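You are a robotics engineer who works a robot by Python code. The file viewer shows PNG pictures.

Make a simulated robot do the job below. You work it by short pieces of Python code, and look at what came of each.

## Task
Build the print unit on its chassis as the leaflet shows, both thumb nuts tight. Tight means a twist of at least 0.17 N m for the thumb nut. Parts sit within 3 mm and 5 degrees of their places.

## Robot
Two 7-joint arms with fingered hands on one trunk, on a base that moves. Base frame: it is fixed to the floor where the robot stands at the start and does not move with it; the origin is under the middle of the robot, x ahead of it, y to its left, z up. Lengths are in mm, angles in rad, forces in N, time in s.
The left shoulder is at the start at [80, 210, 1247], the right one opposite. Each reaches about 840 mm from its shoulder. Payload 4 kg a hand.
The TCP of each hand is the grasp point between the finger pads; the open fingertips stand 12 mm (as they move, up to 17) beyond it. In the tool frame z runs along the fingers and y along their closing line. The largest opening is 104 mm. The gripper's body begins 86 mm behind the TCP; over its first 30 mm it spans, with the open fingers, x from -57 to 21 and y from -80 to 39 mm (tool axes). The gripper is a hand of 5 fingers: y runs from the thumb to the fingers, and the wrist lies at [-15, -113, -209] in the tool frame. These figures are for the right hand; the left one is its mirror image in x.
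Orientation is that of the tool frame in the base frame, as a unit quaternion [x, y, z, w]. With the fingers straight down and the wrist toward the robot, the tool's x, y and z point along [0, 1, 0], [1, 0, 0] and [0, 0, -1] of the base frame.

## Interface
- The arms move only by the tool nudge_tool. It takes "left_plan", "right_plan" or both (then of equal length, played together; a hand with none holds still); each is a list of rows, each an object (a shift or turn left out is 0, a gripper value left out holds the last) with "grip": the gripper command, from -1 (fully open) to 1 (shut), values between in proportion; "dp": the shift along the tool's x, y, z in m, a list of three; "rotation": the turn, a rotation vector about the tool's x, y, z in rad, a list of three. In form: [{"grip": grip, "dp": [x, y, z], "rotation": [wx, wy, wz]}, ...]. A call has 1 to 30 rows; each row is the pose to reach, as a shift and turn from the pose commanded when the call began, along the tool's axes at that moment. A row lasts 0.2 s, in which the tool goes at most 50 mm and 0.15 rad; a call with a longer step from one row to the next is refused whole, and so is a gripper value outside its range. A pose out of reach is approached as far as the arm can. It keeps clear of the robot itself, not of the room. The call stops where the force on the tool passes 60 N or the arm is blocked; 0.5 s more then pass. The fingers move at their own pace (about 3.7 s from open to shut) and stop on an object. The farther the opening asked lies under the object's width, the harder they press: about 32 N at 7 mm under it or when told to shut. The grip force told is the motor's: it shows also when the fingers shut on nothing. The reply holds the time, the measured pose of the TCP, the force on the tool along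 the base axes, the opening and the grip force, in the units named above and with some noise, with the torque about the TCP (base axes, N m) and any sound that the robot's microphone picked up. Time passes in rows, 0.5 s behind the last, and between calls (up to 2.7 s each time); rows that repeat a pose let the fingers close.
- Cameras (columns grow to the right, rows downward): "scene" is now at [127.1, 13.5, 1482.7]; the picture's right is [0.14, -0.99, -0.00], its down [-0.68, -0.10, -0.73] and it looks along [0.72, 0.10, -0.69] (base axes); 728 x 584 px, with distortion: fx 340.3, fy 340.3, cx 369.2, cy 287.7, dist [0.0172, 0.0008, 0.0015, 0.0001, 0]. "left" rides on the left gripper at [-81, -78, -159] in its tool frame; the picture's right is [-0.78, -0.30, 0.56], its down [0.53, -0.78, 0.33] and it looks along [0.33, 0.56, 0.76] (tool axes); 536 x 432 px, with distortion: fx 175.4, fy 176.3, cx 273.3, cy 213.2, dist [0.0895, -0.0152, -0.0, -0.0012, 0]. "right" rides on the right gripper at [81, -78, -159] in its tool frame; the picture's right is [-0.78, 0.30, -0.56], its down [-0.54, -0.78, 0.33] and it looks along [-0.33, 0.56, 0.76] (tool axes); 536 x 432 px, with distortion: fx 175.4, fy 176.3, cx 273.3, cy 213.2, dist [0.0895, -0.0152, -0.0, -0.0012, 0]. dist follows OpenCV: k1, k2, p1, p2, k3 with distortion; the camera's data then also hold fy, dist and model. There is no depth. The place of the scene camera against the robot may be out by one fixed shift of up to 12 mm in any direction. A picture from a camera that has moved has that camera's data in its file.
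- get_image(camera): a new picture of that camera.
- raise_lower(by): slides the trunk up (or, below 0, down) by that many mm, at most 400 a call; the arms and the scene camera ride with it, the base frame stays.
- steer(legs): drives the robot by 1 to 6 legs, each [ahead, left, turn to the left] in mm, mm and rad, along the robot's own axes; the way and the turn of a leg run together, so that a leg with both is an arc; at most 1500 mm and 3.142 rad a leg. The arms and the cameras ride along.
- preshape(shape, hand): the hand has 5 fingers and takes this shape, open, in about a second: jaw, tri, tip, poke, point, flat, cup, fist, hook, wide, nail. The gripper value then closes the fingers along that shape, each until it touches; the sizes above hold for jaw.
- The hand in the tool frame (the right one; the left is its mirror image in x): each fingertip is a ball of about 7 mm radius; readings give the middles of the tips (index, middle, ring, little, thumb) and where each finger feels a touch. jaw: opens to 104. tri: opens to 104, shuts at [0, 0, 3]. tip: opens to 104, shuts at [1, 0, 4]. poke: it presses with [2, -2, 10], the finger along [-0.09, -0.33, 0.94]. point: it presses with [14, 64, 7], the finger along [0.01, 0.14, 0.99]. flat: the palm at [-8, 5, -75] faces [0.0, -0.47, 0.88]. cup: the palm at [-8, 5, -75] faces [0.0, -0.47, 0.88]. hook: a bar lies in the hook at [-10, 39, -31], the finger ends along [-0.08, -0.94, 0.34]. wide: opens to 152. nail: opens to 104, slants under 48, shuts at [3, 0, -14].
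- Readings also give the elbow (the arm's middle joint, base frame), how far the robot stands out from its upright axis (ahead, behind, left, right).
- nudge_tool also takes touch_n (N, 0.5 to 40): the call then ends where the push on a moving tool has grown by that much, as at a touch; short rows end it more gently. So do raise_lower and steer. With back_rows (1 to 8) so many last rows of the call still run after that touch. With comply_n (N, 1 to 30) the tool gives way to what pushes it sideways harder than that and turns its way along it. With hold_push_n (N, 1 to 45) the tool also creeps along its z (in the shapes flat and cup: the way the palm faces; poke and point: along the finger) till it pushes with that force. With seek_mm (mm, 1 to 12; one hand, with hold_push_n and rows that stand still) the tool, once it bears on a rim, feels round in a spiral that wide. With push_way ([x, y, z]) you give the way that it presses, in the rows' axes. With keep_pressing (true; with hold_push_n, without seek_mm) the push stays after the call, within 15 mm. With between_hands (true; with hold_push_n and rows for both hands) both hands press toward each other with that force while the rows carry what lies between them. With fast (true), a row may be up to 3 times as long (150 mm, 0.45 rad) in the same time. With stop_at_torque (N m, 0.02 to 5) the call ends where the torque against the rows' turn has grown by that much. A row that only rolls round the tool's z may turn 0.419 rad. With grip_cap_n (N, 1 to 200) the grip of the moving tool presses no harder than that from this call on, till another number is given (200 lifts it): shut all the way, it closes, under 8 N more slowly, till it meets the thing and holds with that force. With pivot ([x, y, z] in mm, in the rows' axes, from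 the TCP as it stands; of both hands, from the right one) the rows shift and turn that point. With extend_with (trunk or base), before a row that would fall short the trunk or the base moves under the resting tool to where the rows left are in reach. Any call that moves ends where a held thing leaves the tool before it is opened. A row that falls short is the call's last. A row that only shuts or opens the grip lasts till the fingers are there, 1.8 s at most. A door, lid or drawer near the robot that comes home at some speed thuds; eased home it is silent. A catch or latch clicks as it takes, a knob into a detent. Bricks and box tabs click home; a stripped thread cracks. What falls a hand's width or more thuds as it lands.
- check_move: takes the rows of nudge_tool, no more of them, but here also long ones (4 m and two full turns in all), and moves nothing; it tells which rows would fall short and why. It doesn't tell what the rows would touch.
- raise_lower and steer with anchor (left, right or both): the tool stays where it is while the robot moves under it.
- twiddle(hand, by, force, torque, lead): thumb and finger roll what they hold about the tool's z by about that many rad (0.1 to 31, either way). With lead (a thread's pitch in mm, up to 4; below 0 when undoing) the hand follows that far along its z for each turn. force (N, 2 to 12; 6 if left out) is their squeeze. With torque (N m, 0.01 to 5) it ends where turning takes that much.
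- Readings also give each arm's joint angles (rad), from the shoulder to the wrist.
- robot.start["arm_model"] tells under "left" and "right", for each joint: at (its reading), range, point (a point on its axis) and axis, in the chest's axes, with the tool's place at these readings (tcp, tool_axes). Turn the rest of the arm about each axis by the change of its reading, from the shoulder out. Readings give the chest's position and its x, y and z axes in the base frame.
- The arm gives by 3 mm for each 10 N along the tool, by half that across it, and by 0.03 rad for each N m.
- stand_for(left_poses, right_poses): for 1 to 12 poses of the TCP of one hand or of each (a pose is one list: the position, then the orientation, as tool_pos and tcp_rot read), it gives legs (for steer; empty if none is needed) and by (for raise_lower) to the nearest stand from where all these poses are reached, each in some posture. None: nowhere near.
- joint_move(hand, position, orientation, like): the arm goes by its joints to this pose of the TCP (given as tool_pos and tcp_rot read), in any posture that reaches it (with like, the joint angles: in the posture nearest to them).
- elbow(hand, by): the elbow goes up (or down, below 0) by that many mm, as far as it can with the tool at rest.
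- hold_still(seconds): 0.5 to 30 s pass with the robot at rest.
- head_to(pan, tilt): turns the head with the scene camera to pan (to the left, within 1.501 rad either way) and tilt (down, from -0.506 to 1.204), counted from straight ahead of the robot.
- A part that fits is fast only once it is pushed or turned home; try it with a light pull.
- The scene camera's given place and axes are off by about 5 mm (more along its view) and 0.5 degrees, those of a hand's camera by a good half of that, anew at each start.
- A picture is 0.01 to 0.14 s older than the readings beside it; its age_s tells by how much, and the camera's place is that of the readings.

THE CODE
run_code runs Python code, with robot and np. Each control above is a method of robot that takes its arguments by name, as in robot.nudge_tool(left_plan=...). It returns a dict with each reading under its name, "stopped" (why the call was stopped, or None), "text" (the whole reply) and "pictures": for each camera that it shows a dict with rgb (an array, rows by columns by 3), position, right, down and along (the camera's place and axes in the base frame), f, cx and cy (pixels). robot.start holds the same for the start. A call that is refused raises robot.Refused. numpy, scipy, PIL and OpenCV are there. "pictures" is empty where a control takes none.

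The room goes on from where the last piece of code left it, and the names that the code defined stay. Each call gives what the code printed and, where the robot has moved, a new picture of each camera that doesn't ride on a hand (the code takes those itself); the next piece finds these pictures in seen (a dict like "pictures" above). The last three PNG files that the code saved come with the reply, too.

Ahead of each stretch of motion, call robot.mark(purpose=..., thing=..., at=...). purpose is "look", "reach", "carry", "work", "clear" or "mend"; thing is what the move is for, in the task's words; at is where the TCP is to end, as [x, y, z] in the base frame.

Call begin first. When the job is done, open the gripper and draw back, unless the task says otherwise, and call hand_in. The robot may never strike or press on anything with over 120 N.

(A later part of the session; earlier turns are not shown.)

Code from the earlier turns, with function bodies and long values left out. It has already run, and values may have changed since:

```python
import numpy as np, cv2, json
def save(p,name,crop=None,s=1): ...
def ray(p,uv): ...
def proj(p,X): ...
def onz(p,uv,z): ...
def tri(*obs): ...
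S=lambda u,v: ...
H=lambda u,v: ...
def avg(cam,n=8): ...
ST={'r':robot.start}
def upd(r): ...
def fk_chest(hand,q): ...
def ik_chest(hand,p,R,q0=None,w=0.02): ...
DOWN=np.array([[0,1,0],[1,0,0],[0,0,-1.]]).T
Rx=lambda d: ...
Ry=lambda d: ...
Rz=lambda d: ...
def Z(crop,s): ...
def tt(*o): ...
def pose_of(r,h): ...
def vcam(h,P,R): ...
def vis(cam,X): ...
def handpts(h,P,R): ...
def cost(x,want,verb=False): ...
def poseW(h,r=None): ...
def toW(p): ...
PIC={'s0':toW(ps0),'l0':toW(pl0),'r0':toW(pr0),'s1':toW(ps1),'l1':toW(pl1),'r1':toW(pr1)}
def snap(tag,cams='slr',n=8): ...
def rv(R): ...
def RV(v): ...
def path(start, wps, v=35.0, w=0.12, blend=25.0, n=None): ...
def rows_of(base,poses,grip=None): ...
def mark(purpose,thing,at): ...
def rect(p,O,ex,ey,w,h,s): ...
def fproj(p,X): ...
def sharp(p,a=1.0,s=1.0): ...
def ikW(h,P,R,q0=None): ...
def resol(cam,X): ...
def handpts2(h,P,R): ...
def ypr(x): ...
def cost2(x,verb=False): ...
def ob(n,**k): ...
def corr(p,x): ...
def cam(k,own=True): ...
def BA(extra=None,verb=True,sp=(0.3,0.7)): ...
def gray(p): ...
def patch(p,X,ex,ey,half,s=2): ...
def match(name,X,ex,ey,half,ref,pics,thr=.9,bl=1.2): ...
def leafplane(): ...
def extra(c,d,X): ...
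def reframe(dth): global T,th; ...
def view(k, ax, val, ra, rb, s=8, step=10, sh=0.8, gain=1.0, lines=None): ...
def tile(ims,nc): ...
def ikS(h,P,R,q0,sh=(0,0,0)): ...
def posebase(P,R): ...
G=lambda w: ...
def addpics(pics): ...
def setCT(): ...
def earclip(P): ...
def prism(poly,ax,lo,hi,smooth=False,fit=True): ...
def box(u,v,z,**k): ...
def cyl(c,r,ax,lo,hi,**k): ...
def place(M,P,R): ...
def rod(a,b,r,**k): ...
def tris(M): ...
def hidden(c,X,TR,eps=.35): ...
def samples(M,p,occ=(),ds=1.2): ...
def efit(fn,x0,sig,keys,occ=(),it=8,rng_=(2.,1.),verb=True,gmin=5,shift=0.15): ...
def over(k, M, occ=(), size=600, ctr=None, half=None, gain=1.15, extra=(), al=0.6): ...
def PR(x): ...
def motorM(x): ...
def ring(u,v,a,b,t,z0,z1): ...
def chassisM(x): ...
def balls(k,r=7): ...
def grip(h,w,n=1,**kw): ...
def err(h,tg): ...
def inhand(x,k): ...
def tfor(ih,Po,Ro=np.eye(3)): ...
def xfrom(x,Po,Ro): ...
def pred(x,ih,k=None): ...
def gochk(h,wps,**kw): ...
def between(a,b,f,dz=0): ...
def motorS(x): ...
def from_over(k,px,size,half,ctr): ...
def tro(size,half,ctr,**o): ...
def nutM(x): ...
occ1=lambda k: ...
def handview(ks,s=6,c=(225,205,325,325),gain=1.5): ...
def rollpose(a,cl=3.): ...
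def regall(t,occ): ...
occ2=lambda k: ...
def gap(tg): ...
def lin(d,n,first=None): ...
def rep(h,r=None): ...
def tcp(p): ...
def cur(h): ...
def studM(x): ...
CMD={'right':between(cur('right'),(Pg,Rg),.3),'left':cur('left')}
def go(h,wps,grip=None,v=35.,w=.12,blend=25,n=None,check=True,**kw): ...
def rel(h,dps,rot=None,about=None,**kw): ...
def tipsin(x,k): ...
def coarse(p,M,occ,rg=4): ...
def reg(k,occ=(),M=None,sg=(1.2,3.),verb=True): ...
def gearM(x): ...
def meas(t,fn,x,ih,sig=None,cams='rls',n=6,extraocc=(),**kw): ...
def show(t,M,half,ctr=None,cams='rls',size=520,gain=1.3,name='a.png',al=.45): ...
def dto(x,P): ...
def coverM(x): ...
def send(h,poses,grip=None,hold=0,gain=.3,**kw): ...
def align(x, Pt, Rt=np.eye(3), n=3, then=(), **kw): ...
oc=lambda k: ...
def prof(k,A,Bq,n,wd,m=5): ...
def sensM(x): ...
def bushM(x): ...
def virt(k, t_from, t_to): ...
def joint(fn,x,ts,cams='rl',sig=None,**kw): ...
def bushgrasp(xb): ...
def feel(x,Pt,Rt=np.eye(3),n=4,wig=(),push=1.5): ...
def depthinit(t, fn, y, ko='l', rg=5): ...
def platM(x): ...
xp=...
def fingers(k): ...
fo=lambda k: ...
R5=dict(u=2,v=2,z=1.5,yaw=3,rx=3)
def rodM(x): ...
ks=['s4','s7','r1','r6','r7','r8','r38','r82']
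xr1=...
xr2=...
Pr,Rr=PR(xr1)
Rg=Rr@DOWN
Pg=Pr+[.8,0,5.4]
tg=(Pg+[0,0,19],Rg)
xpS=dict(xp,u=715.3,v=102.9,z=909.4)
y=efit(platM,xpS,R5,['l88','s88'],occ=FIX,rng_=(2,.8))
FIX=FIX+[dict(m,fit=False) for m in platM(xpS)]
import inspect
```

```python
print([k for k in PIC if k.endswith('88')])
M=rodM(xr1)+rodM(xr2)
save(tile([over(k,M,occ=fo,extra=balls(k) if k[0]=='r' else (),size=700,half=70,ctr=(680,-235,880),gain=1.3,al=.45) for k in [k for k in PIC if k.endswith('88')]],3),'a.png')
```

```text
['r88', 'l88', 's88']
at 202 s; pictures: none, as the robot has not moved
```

View /workdir/runs/start0/a.png

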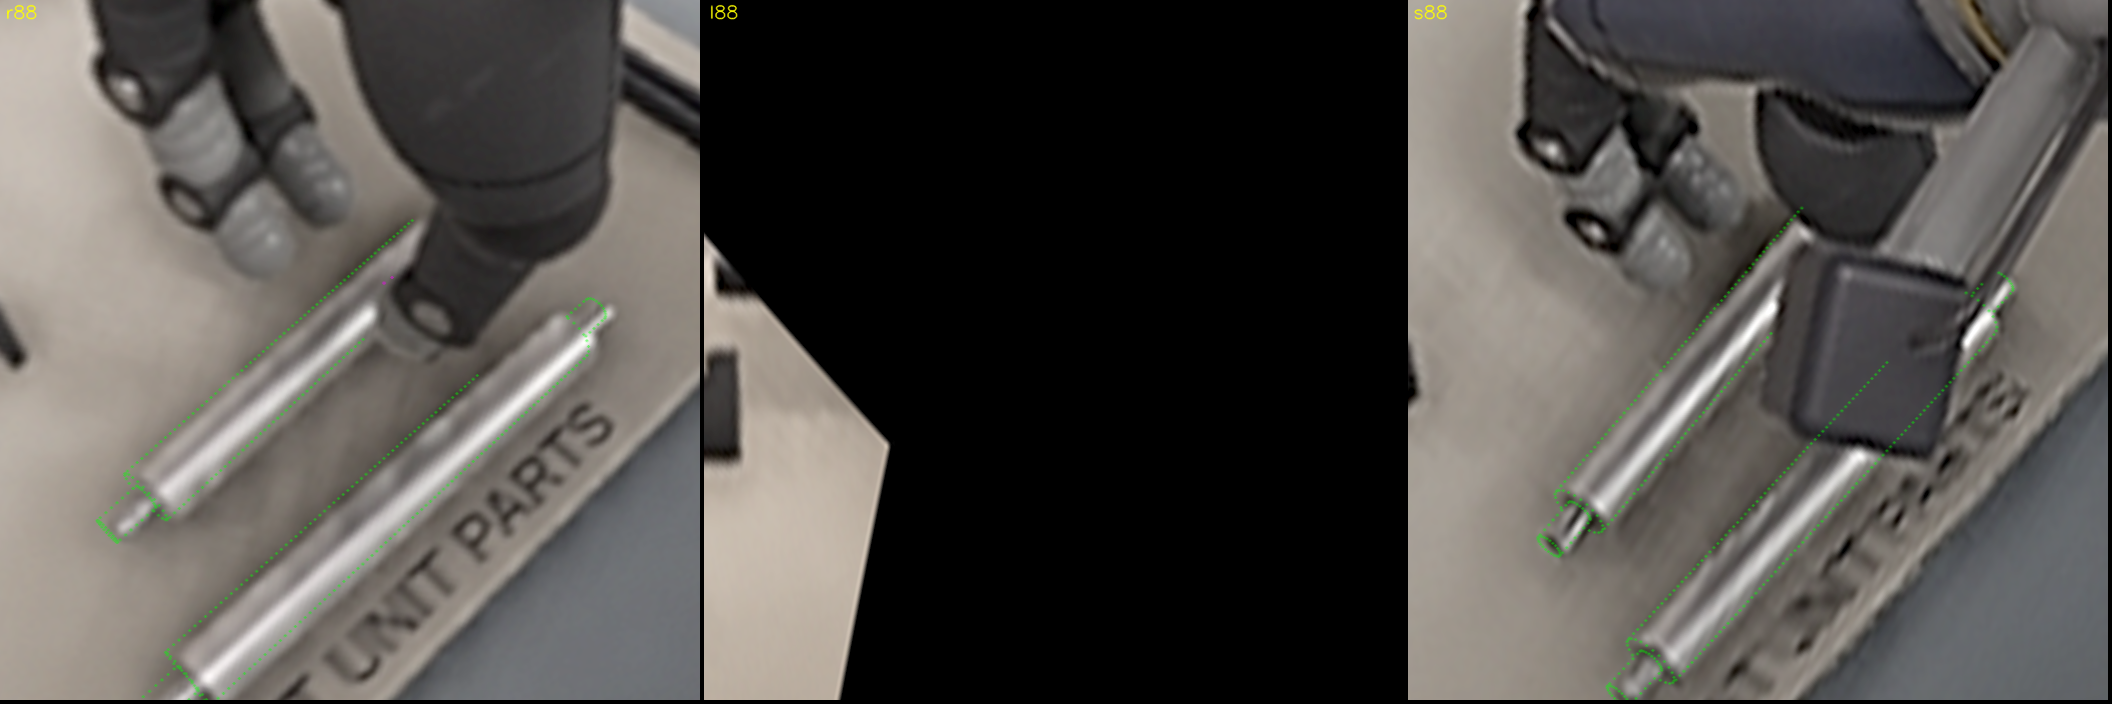

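```python
mark('reach','guide roller',(689.3,-237.6,880))
P,R=CMD['right'];print(P)
d=np.array([689.3,-237.3,880.6])-P
rel('right',[d*[1,1,.3],d*[1,1,.55],d*[1,1,.75],d*[1,1,.9],d],touch_n=2)
snap('89','rs',6)
M=rodM(xr1)+rodM(xr2)
save(tile([over(k,M,occ=fo,size=700,half=70,ctr=(680,-235,880),gain=1.3,al=.45) for k in ['r89','s89']],2),'a.png')
tipsin(xr1,'r89');
```

```text
[ 689.197 -238.021  899.116]
right t 203.1 P [ 690.5 -237.2  879.5] F [0.8 0.6 0.9]  M [-0.   -0.01 -0.05] w 16.1 gf 0.2 Fl 1.0
   at [ 689.92 -237.57  879.47] err [ 0.62 -0.27 -1.13] [-0.2  0.1 -0. ]
tips in part [16.9  8.6  0.8] [-15.9  -1.3   2.4] mid [0.5 3.6 1.6]
at 203 s; pictures: scene, a.png
```

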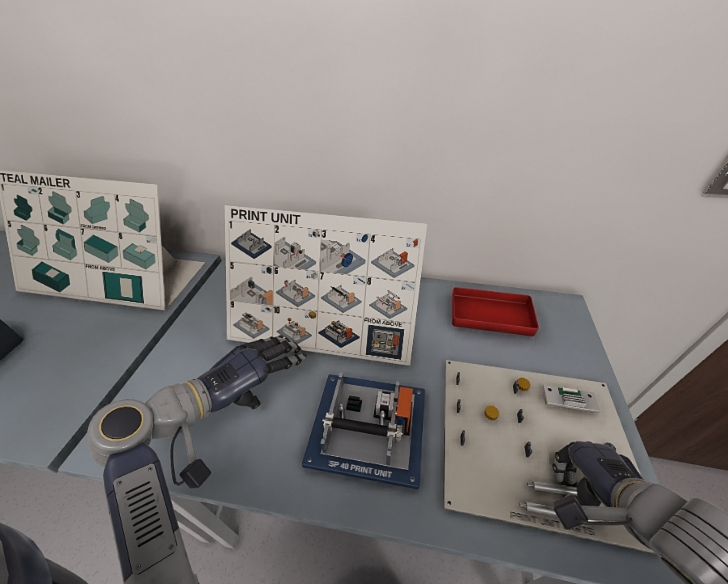

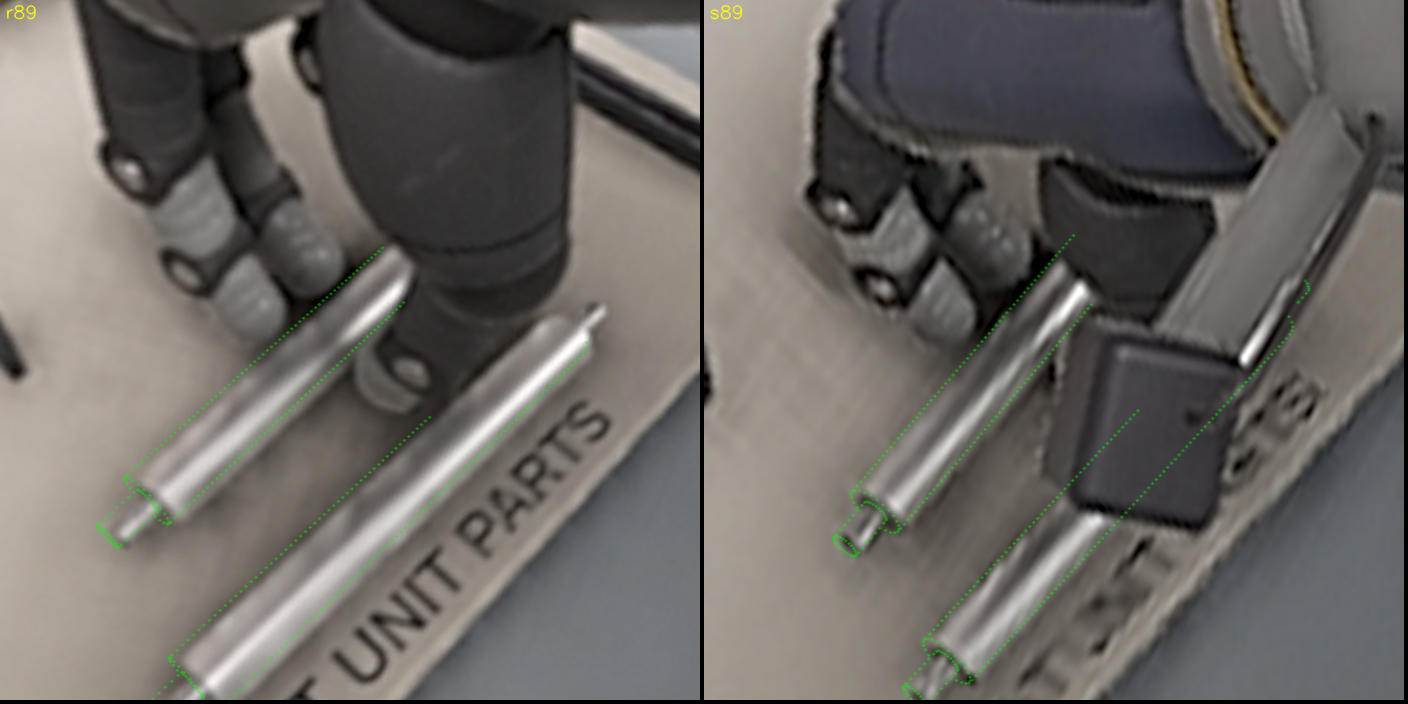

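```python
r=grip('right',0,2,grip_cap_n=12);print(r['right_fingertips'])
snap('90','rs',6)
M=rodM(xr1)+rodM(xr2)
save(tile([over(k,M,occ=fo,size=700,half=70,ctr=(680,-235,880),gain=1.3,al=.45) for k in ['r90','s90']],2),'a.png')
tipsin(xr1,'r90');
```

```text
right t 204.6 P [ 690.3 -237.2  879.8] F [ 0.   1.  -0.1] mean [-0.1 -0.3  0.5] M [ 0.01 -0.01 -0.04] w 7.4 gf 12.3 Fl 1.2
   | right_touch: [[8.5, 5.3, 5.0], [-8.4, 5.1, 4.6], -, -, [0.3, -6.2, 5.4]]
   tips [7.9, 9.3, 3.7] [0.5, -11.3, 3.7]
[[7.9, 9.3, 3.7], [-8.6, 9.7, 3.3], [-24.9, -6.7, -61.5], [-35.7, -6.6, -67.8], [0.5, -11.3, 3.7]]
tips in part [9.8 7.2 1.5] [-10.8  -0.1   1.6] mid [-0.5  3.6  1.6]
at 205 s; pictures: scene, a.png
```

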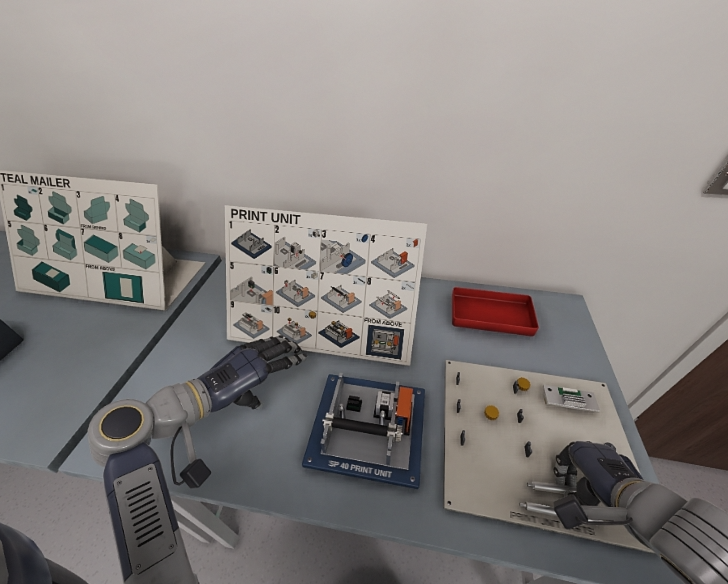

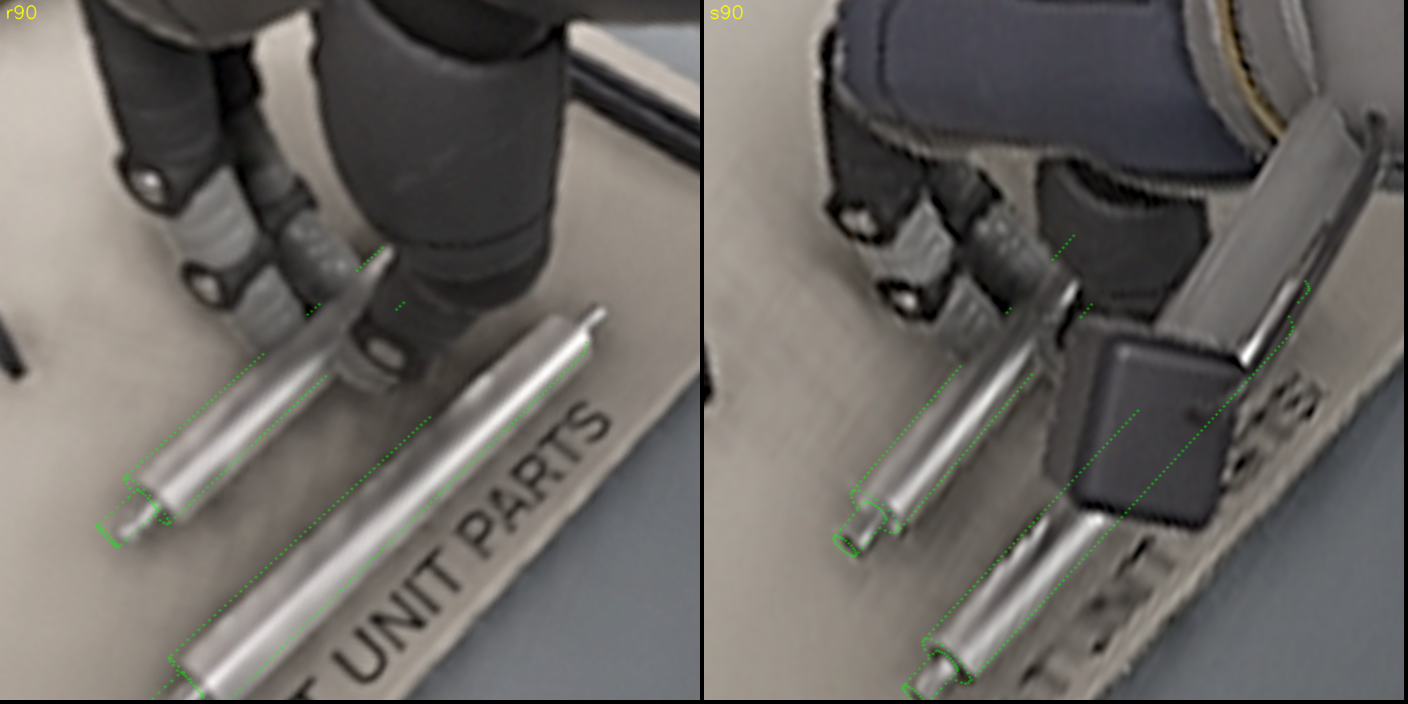

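```python
ihr=(np.array([-1.0,-0.5,6.0]),DOWN.T@np.eye(3))
tg=tfor(ihr,(798.3,102.9,909.5));print(tg)
mark('carry','guide roller',tg[0])
r=rel('right',[(0,0,3),(0,0,8),(0,0,13)]);print(r['right_fingertips'])
snap('91','rs',6)
y=pred(xr1,ihr,'r91')
M=rodM(y)+rodM(xr2)
save(tile([over(k,M,occ=fo,size=700,half=70,ctr=(680,-235,885),gain=1.3,al=.45) for k in ['r91','s91']],2),'a.png')
```

```text
(array([798.8, 103.9, 915.5]), array([[ 0.,  1.,  0.],
       [ 1.,  0.,  0.],
       [ 0.,  0., -1.]]))
right t 205.8 P [ 688.4 -235.2  894.2] F [ 0.1 -0.6 -0.8]  M [ 0.03 -0.02 -0.01] w 0.0 gf 5.8 Fl 0.4
   | stopped in row 3 (right hand): the held thing left the tool; the commanded pose is now the measured one
   at [ 688.39 -235.36  894.32] err [-1.1   2.02  1.06] [-0.1  0.1 -0.2]
[[9.6, 6.3, 3.6], [-8.4, 5.1, 4.5], [-24.7, -6.8, -56.2], [-36.2, -8.6, -61.4], [-0.1, -6.3, 2.9]]
pred u=687.93 v=-236.59 z=888.44 yaw=2.26 rx=-0.35 ry=0.14
at 206 s; pictures: scene, a.png
```

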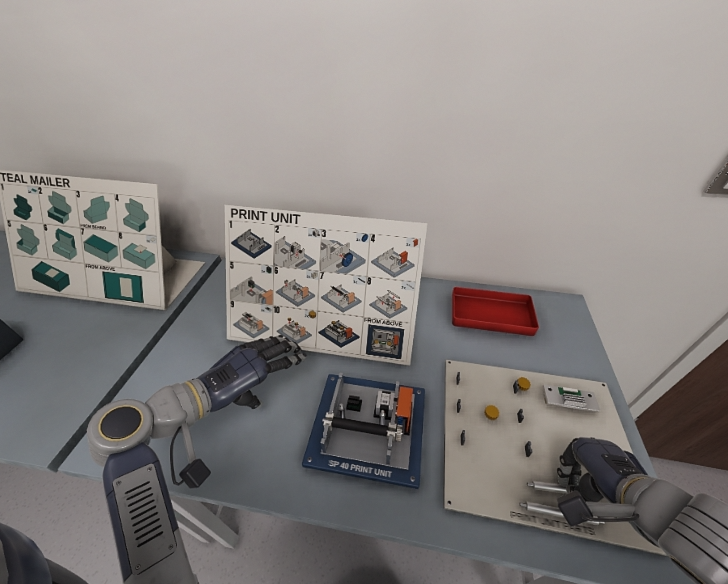

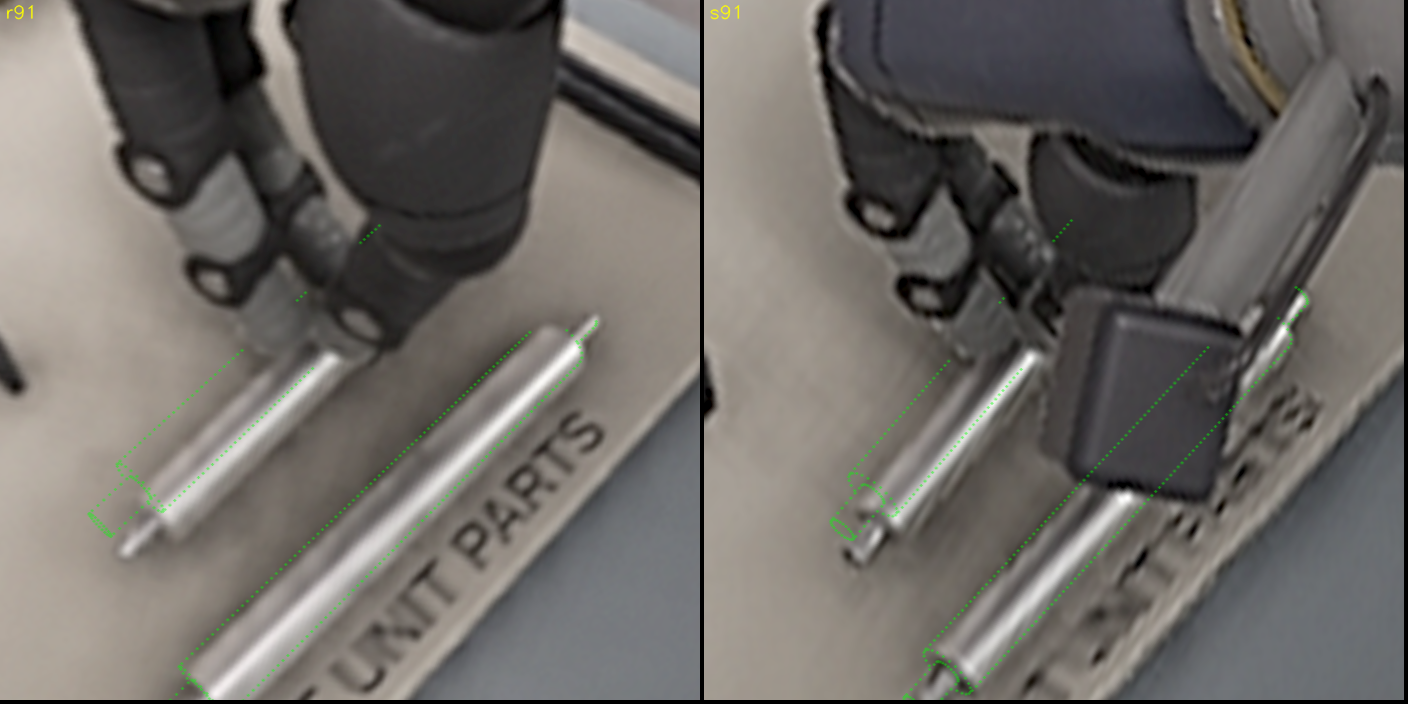

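```python
M=rodM(xr1)+rodM(xr2)
save(tile([over(k,M,occ=fo,size=800,half=45,ctr=(675,-205,876),gain=1.3,al=.45) for k in ['r89','r90','r91','s89','s90','s91']],3),'a.png')
for k in ['r89','r90','r91']: print(k,tcp(k)[0].round(2))
```

```text
r89 [ 689.37 -237.95  879.44]
r90 [ 689.2 -237.9  879.7]
r91 [ 688.41 -235.53  894.44]
at 206 s; pictures: none, as the robot has not moved
```

View /workdir/runs/start0/a.png

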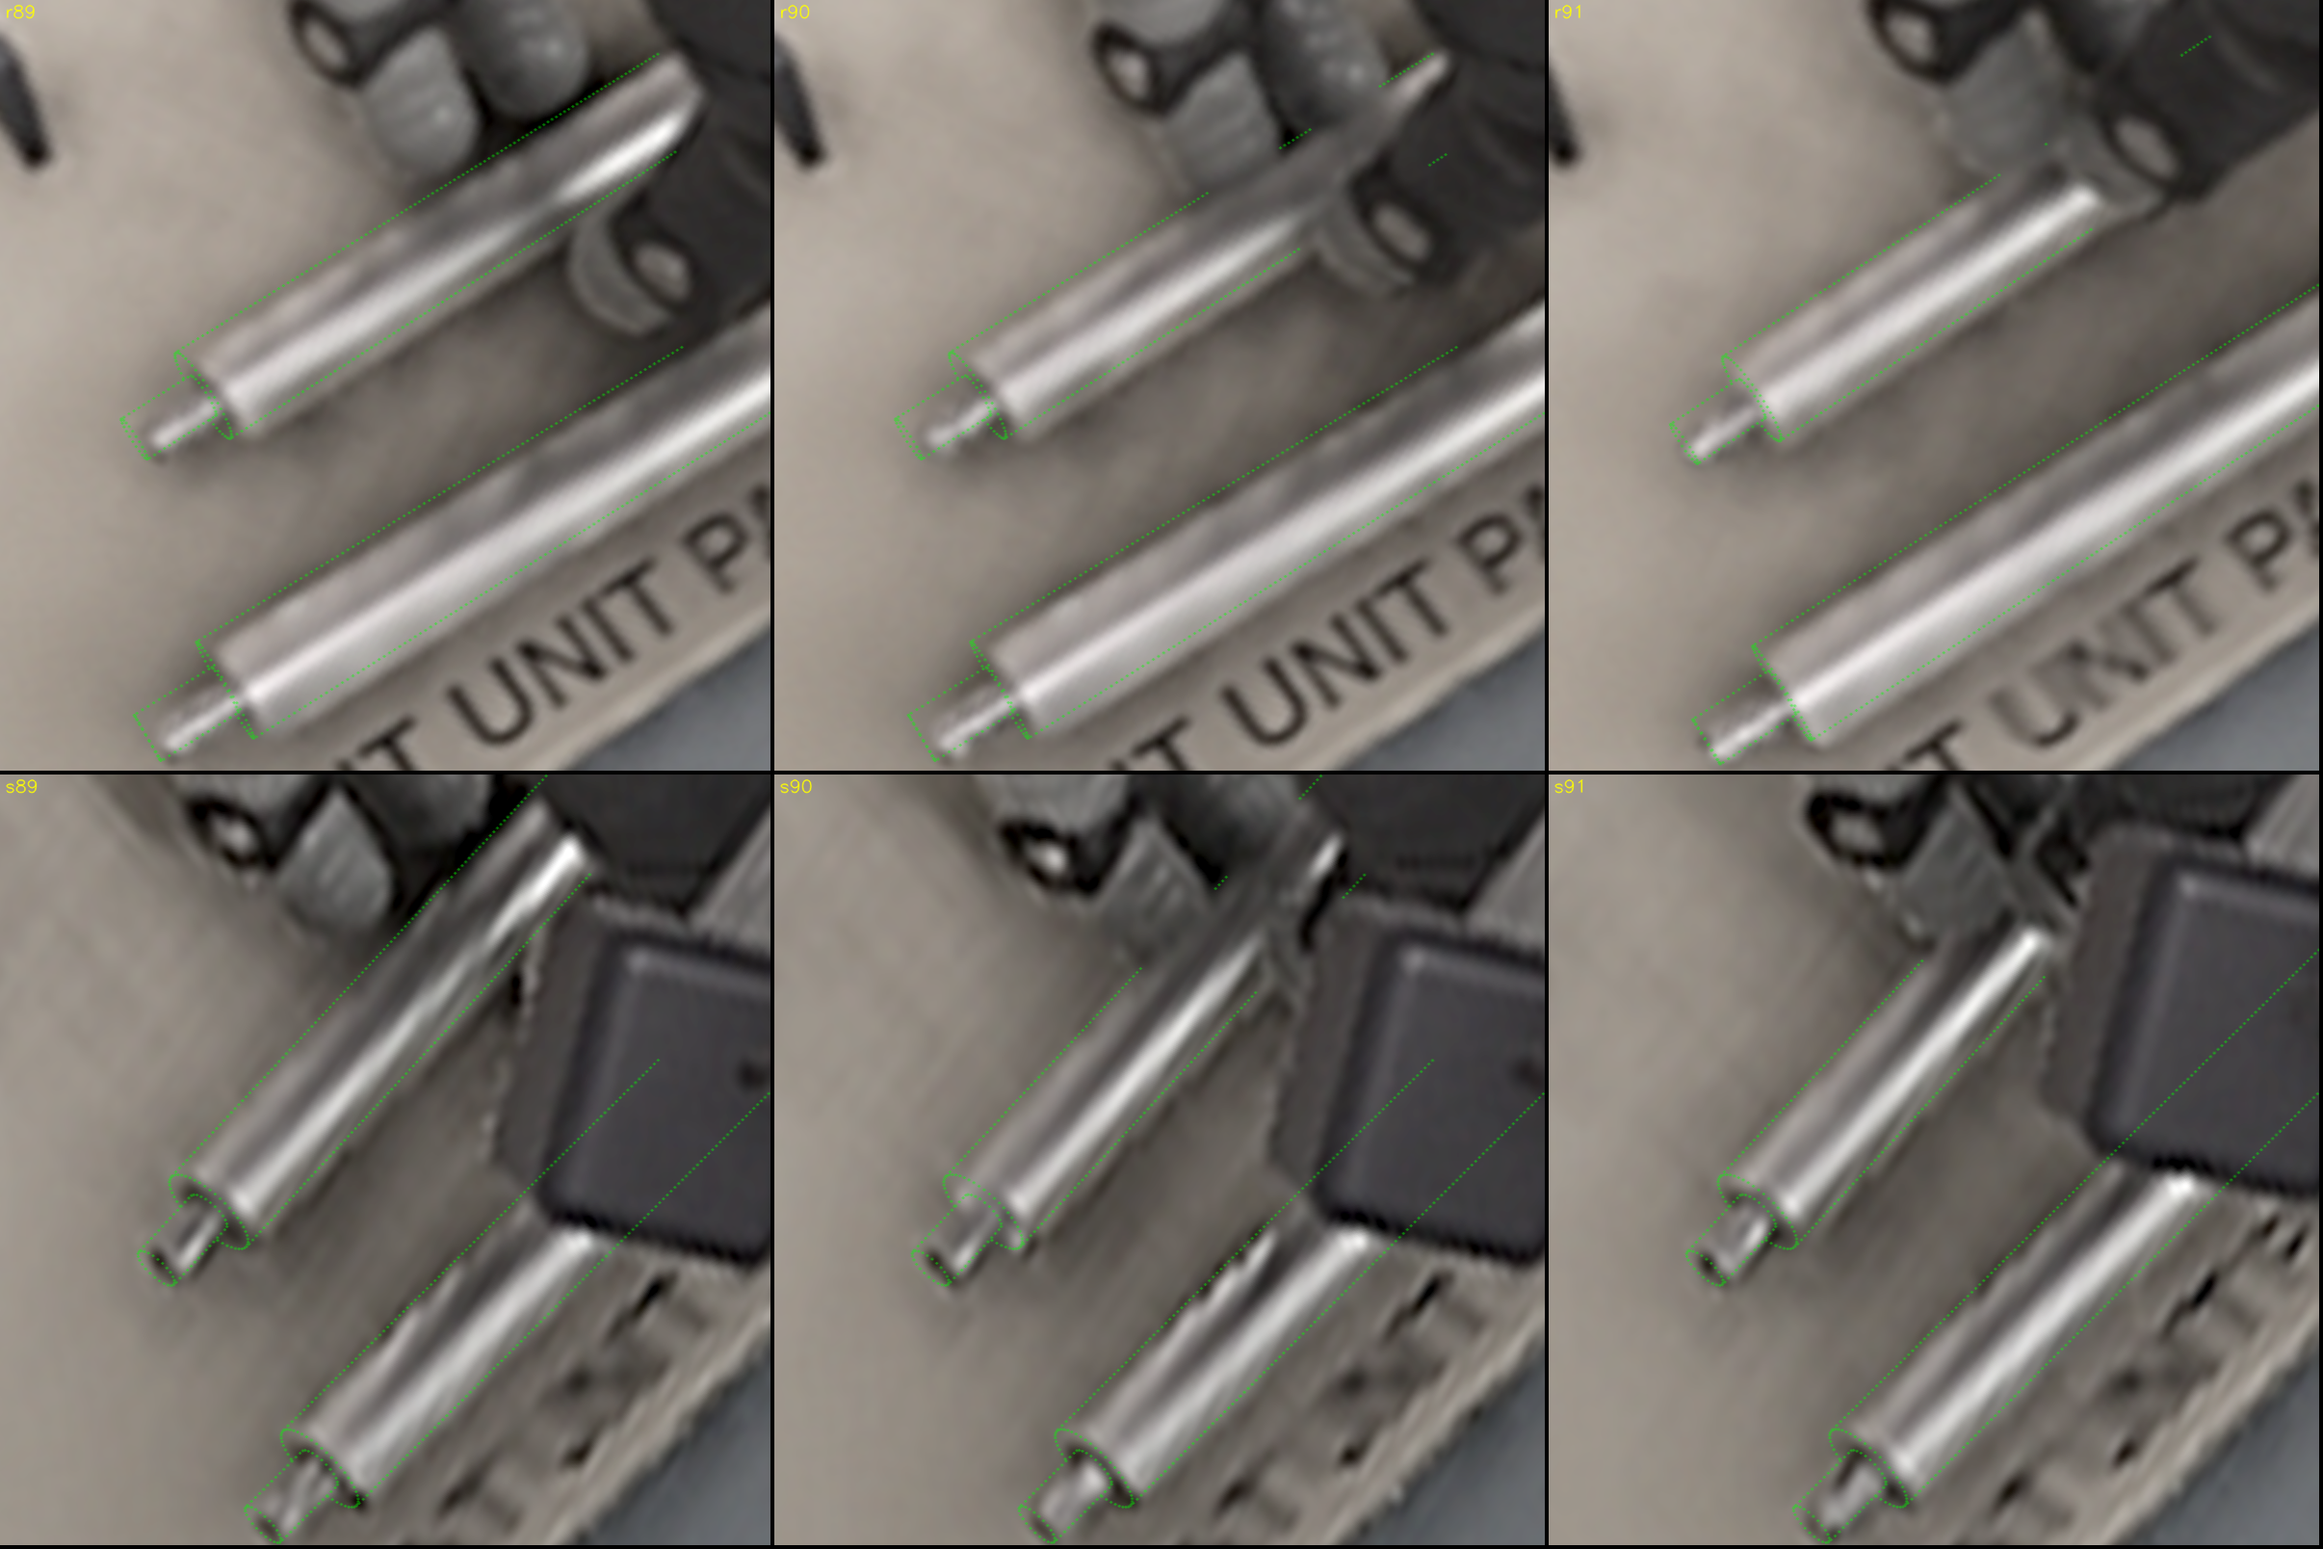

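```python
mark('mend','guide roller',(689.5,-237.6,878))
r=grip('right',17,1);print(r['right_fingertips'])
```

```text
right t 206.8 P [ 688.5 -235.2  894.2] F [ 0.9  0.2 -0.3] mean [-0.   0.1 -0.2] M [ 0.01 -0.01  0.02] w 16.6 gf 0.0 Fl 1.0
   tips [9.0, 15.1, 3.3] [-0.5, -17.2, 3.6]
[[9.0, 15.1, 3.3], [-8.2, 17.1, 2.8], [-25.0, -7.1, -55.2], [-36.4, -8.1, -61.8], [-0.5, -17.2, 3.6]]
at 207 s; pictures: scene
```

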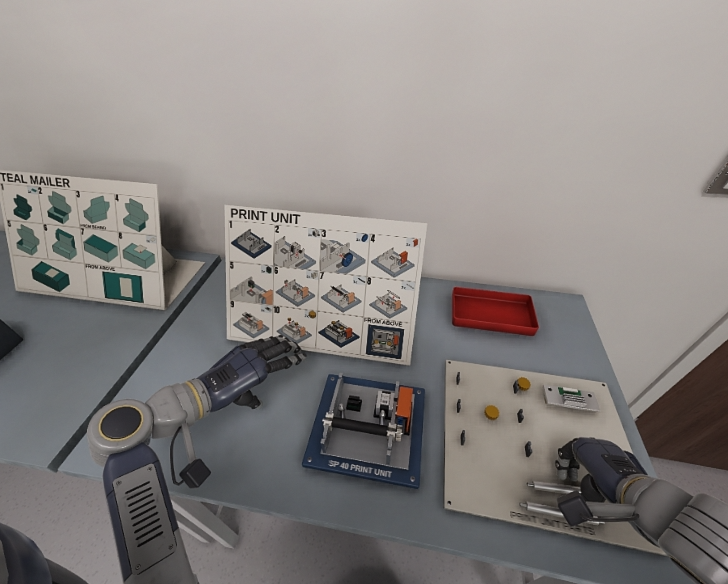

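```python
P,R=CMD['right'];print(P)
d=np.array([688.7,-236.8,0])-P;d[2]=0
r=rel('right',[d+[0,0,-z] for z in (5,9,12,14,15.2,16.2,17.2,18.2,19.2)],touch_n=3);print(r['right_fingertips'])
snap('92','rs',6)
M=rodM(xr1)+rodM(xr2)
save(tile([over(k,M,occ=fo,size=700,half=60,ctr=(680,-230,880),gain=1.3,al=.45) for k in ['r92','s92']],2),'a.png')
tipsin(xr1,'r92');
```

```text
[ 688.388 -235.358  894.318]
right t 208.6 P [ 689.2 -236.8  880. ] F [0.5 0.2 0.8]  M [-0.   -0.01  0.01] w 17.3 gf 0.2 Fl 0.5
   | right_touch: [-, -, -, -, [4.0, -20.2, 12.2]]
   | stopped in row 6 (right hand): the force on the tool changed by as much as was asked; the commanded pose now lies on the row's line, as far along as the tool got
   at [ 689.45 -237.14  880.04] err [ 0.75 -0.34  4.92] [0.  0.1 0.1]
[[9.0, 15.1, 3.3], [-8.2, 17.1, 2.8], [-25.0, -7.1, -55.2], [-36.4, -8.1, -61.8], [0.4, -16.6, 2.9]]
tips in part [16.1  8.7  2.3] [-15.6   0.2   2.8] mid [0.2 4.5 2.6]
at 209 s; pictures: scene, a.png
```

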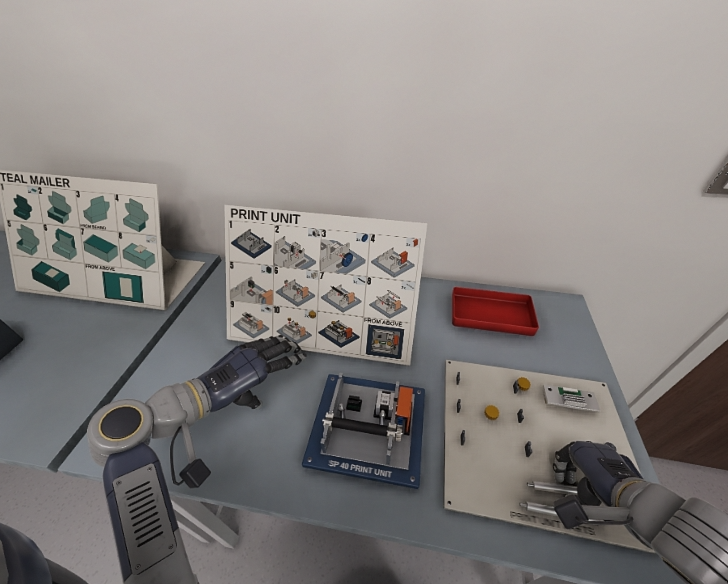

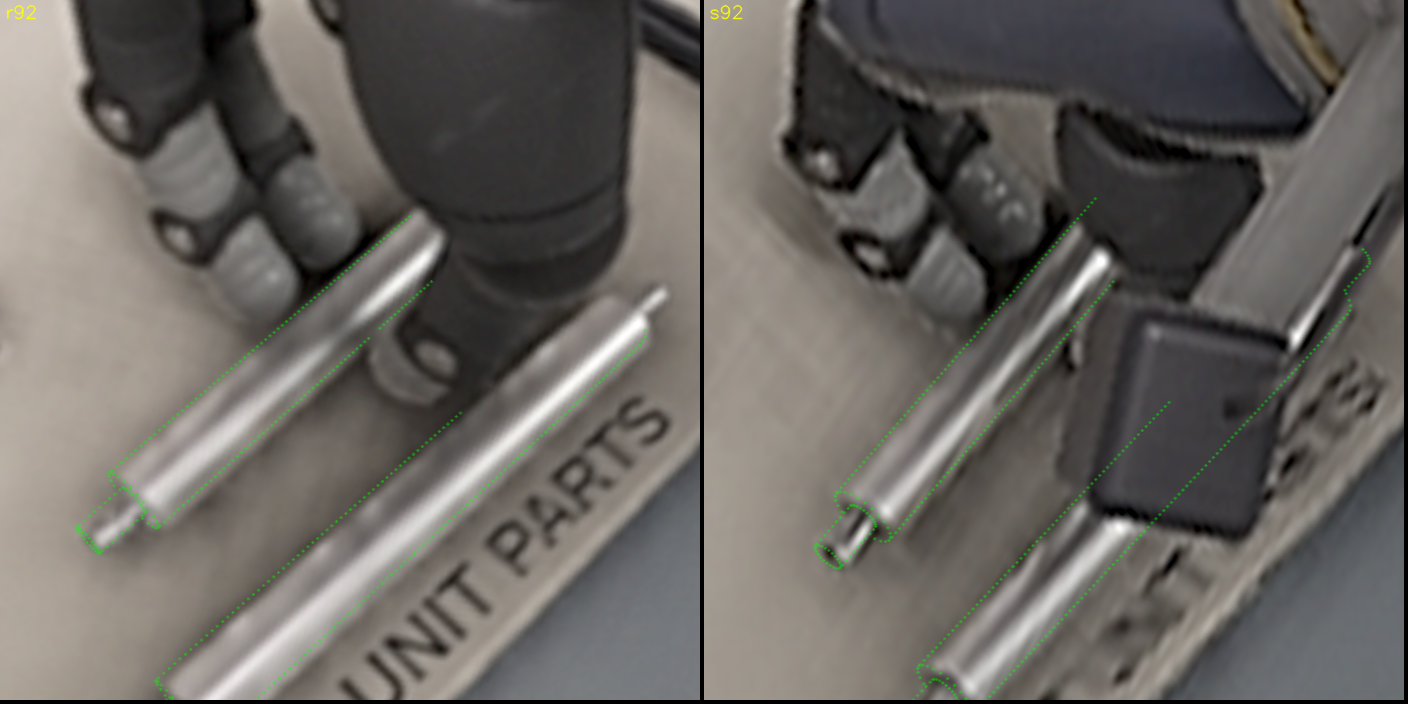

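```python
save(tile([view(k,'z',874,(-340,-140),(625,885),s=4,step=20) for k in ['s8','r88']],2),'a.png')
print([k for k in PIC][-30:])
```

```text
['r78', 'l78', 'r79', 'l79', 'r80', 'l80', 'r81', 'r82', 'r83', 'l83', 'r84', 'l84', 's84', 'r85', 'l85', 'r86', 'l86', 'r87', 'l87', 'r88', 'l88', 's88', 'r89', 's89', 'r90', 's90', 'r91', 's91', 'r92', 's92']
at 209 s; pictures: a.png
```

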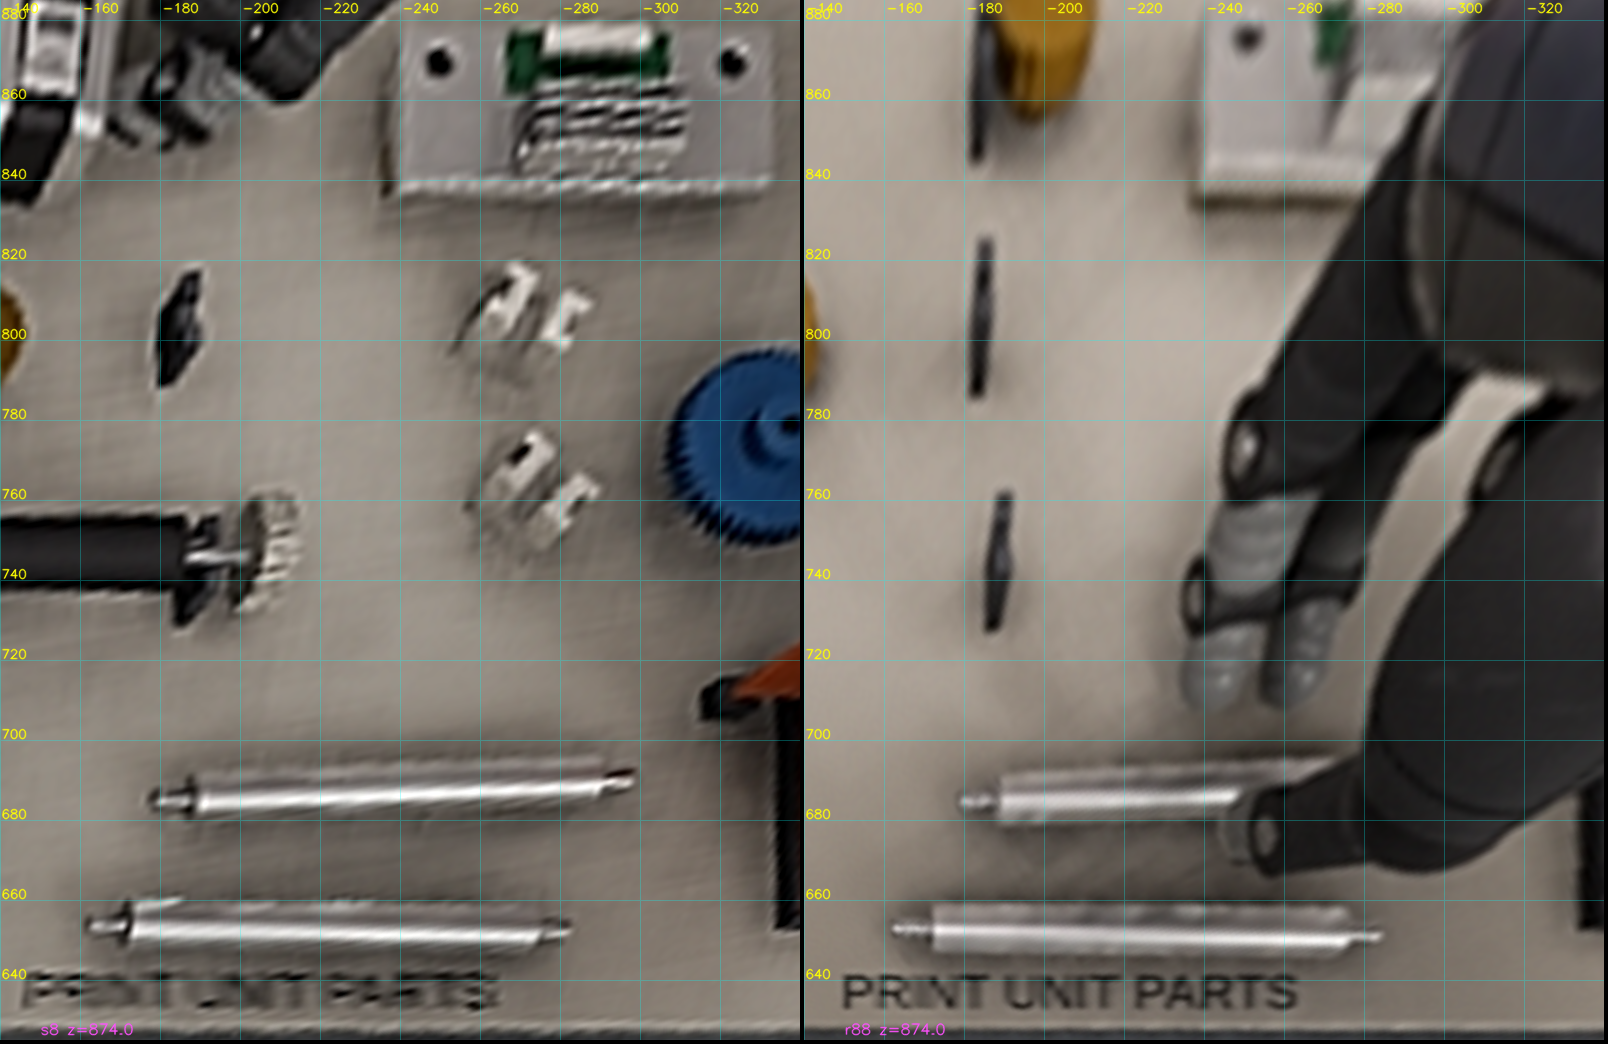

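View /workdir/runs/start0/a.png

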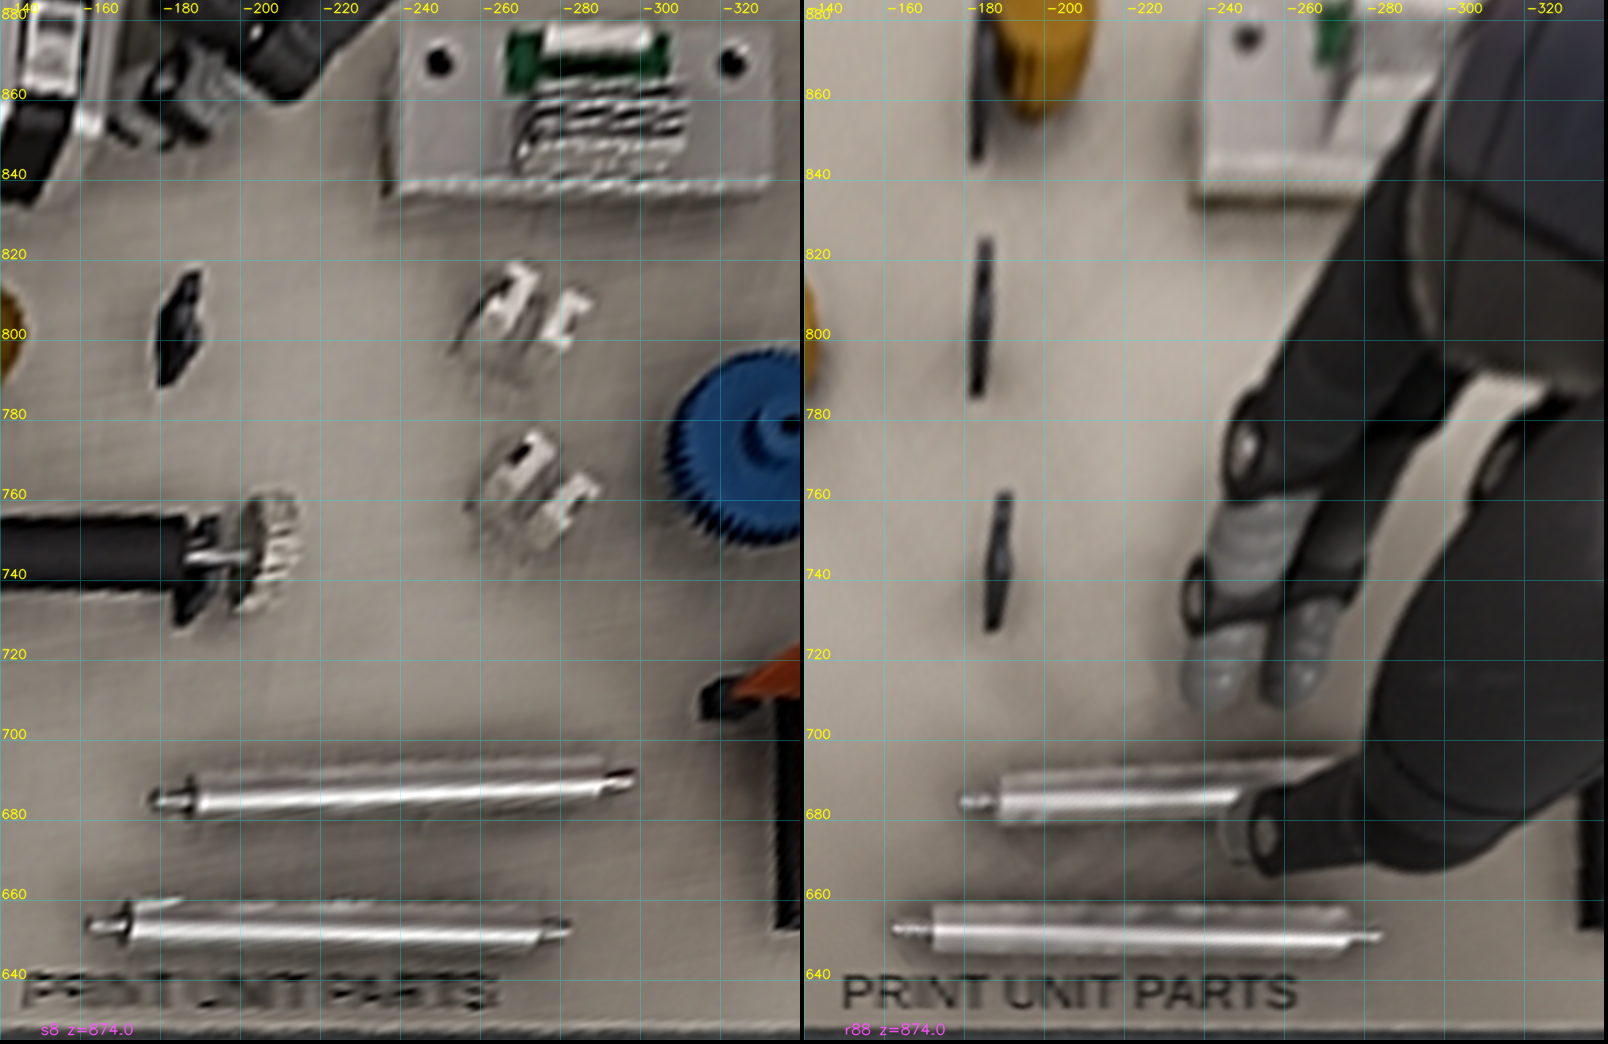

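```python
mark('mend','guide roller',(705,-238,903))
P,R=CMD['right'];print(P)
r=rel('right',[(1.5,0,.7),(4,0,.7),(7.5,0,.7),(11,0,.7),(14,0,.7),(16,0,.7),(17.3,0,.7),(18,0,.7),(17,0,1.5),(16,0,6),(16,-.5,14),(16,-1,20),(16,-1,22)])
snap('93','rs',6)
save(tile([view(k,'z',874,(-320,-150),(625,785),s=5,step=10) for k in ['s93','r93']],2),'a.png')
```

```text
[ 689.449 -237.143  880.041]
right t 211.5 P [ 704.2 -239.   901.6] F [ 0.8  0.8 -0.1]  M [0.01 0.01 0.04] w 16.7 gf 0.1 Fl 0.7
   at [ 704.19 -239.39  901.33] err [-1.26 -1.25 -0.71] [ 0.1 -0.   0. ]
at 212 s; pictures: scene, a.png
```

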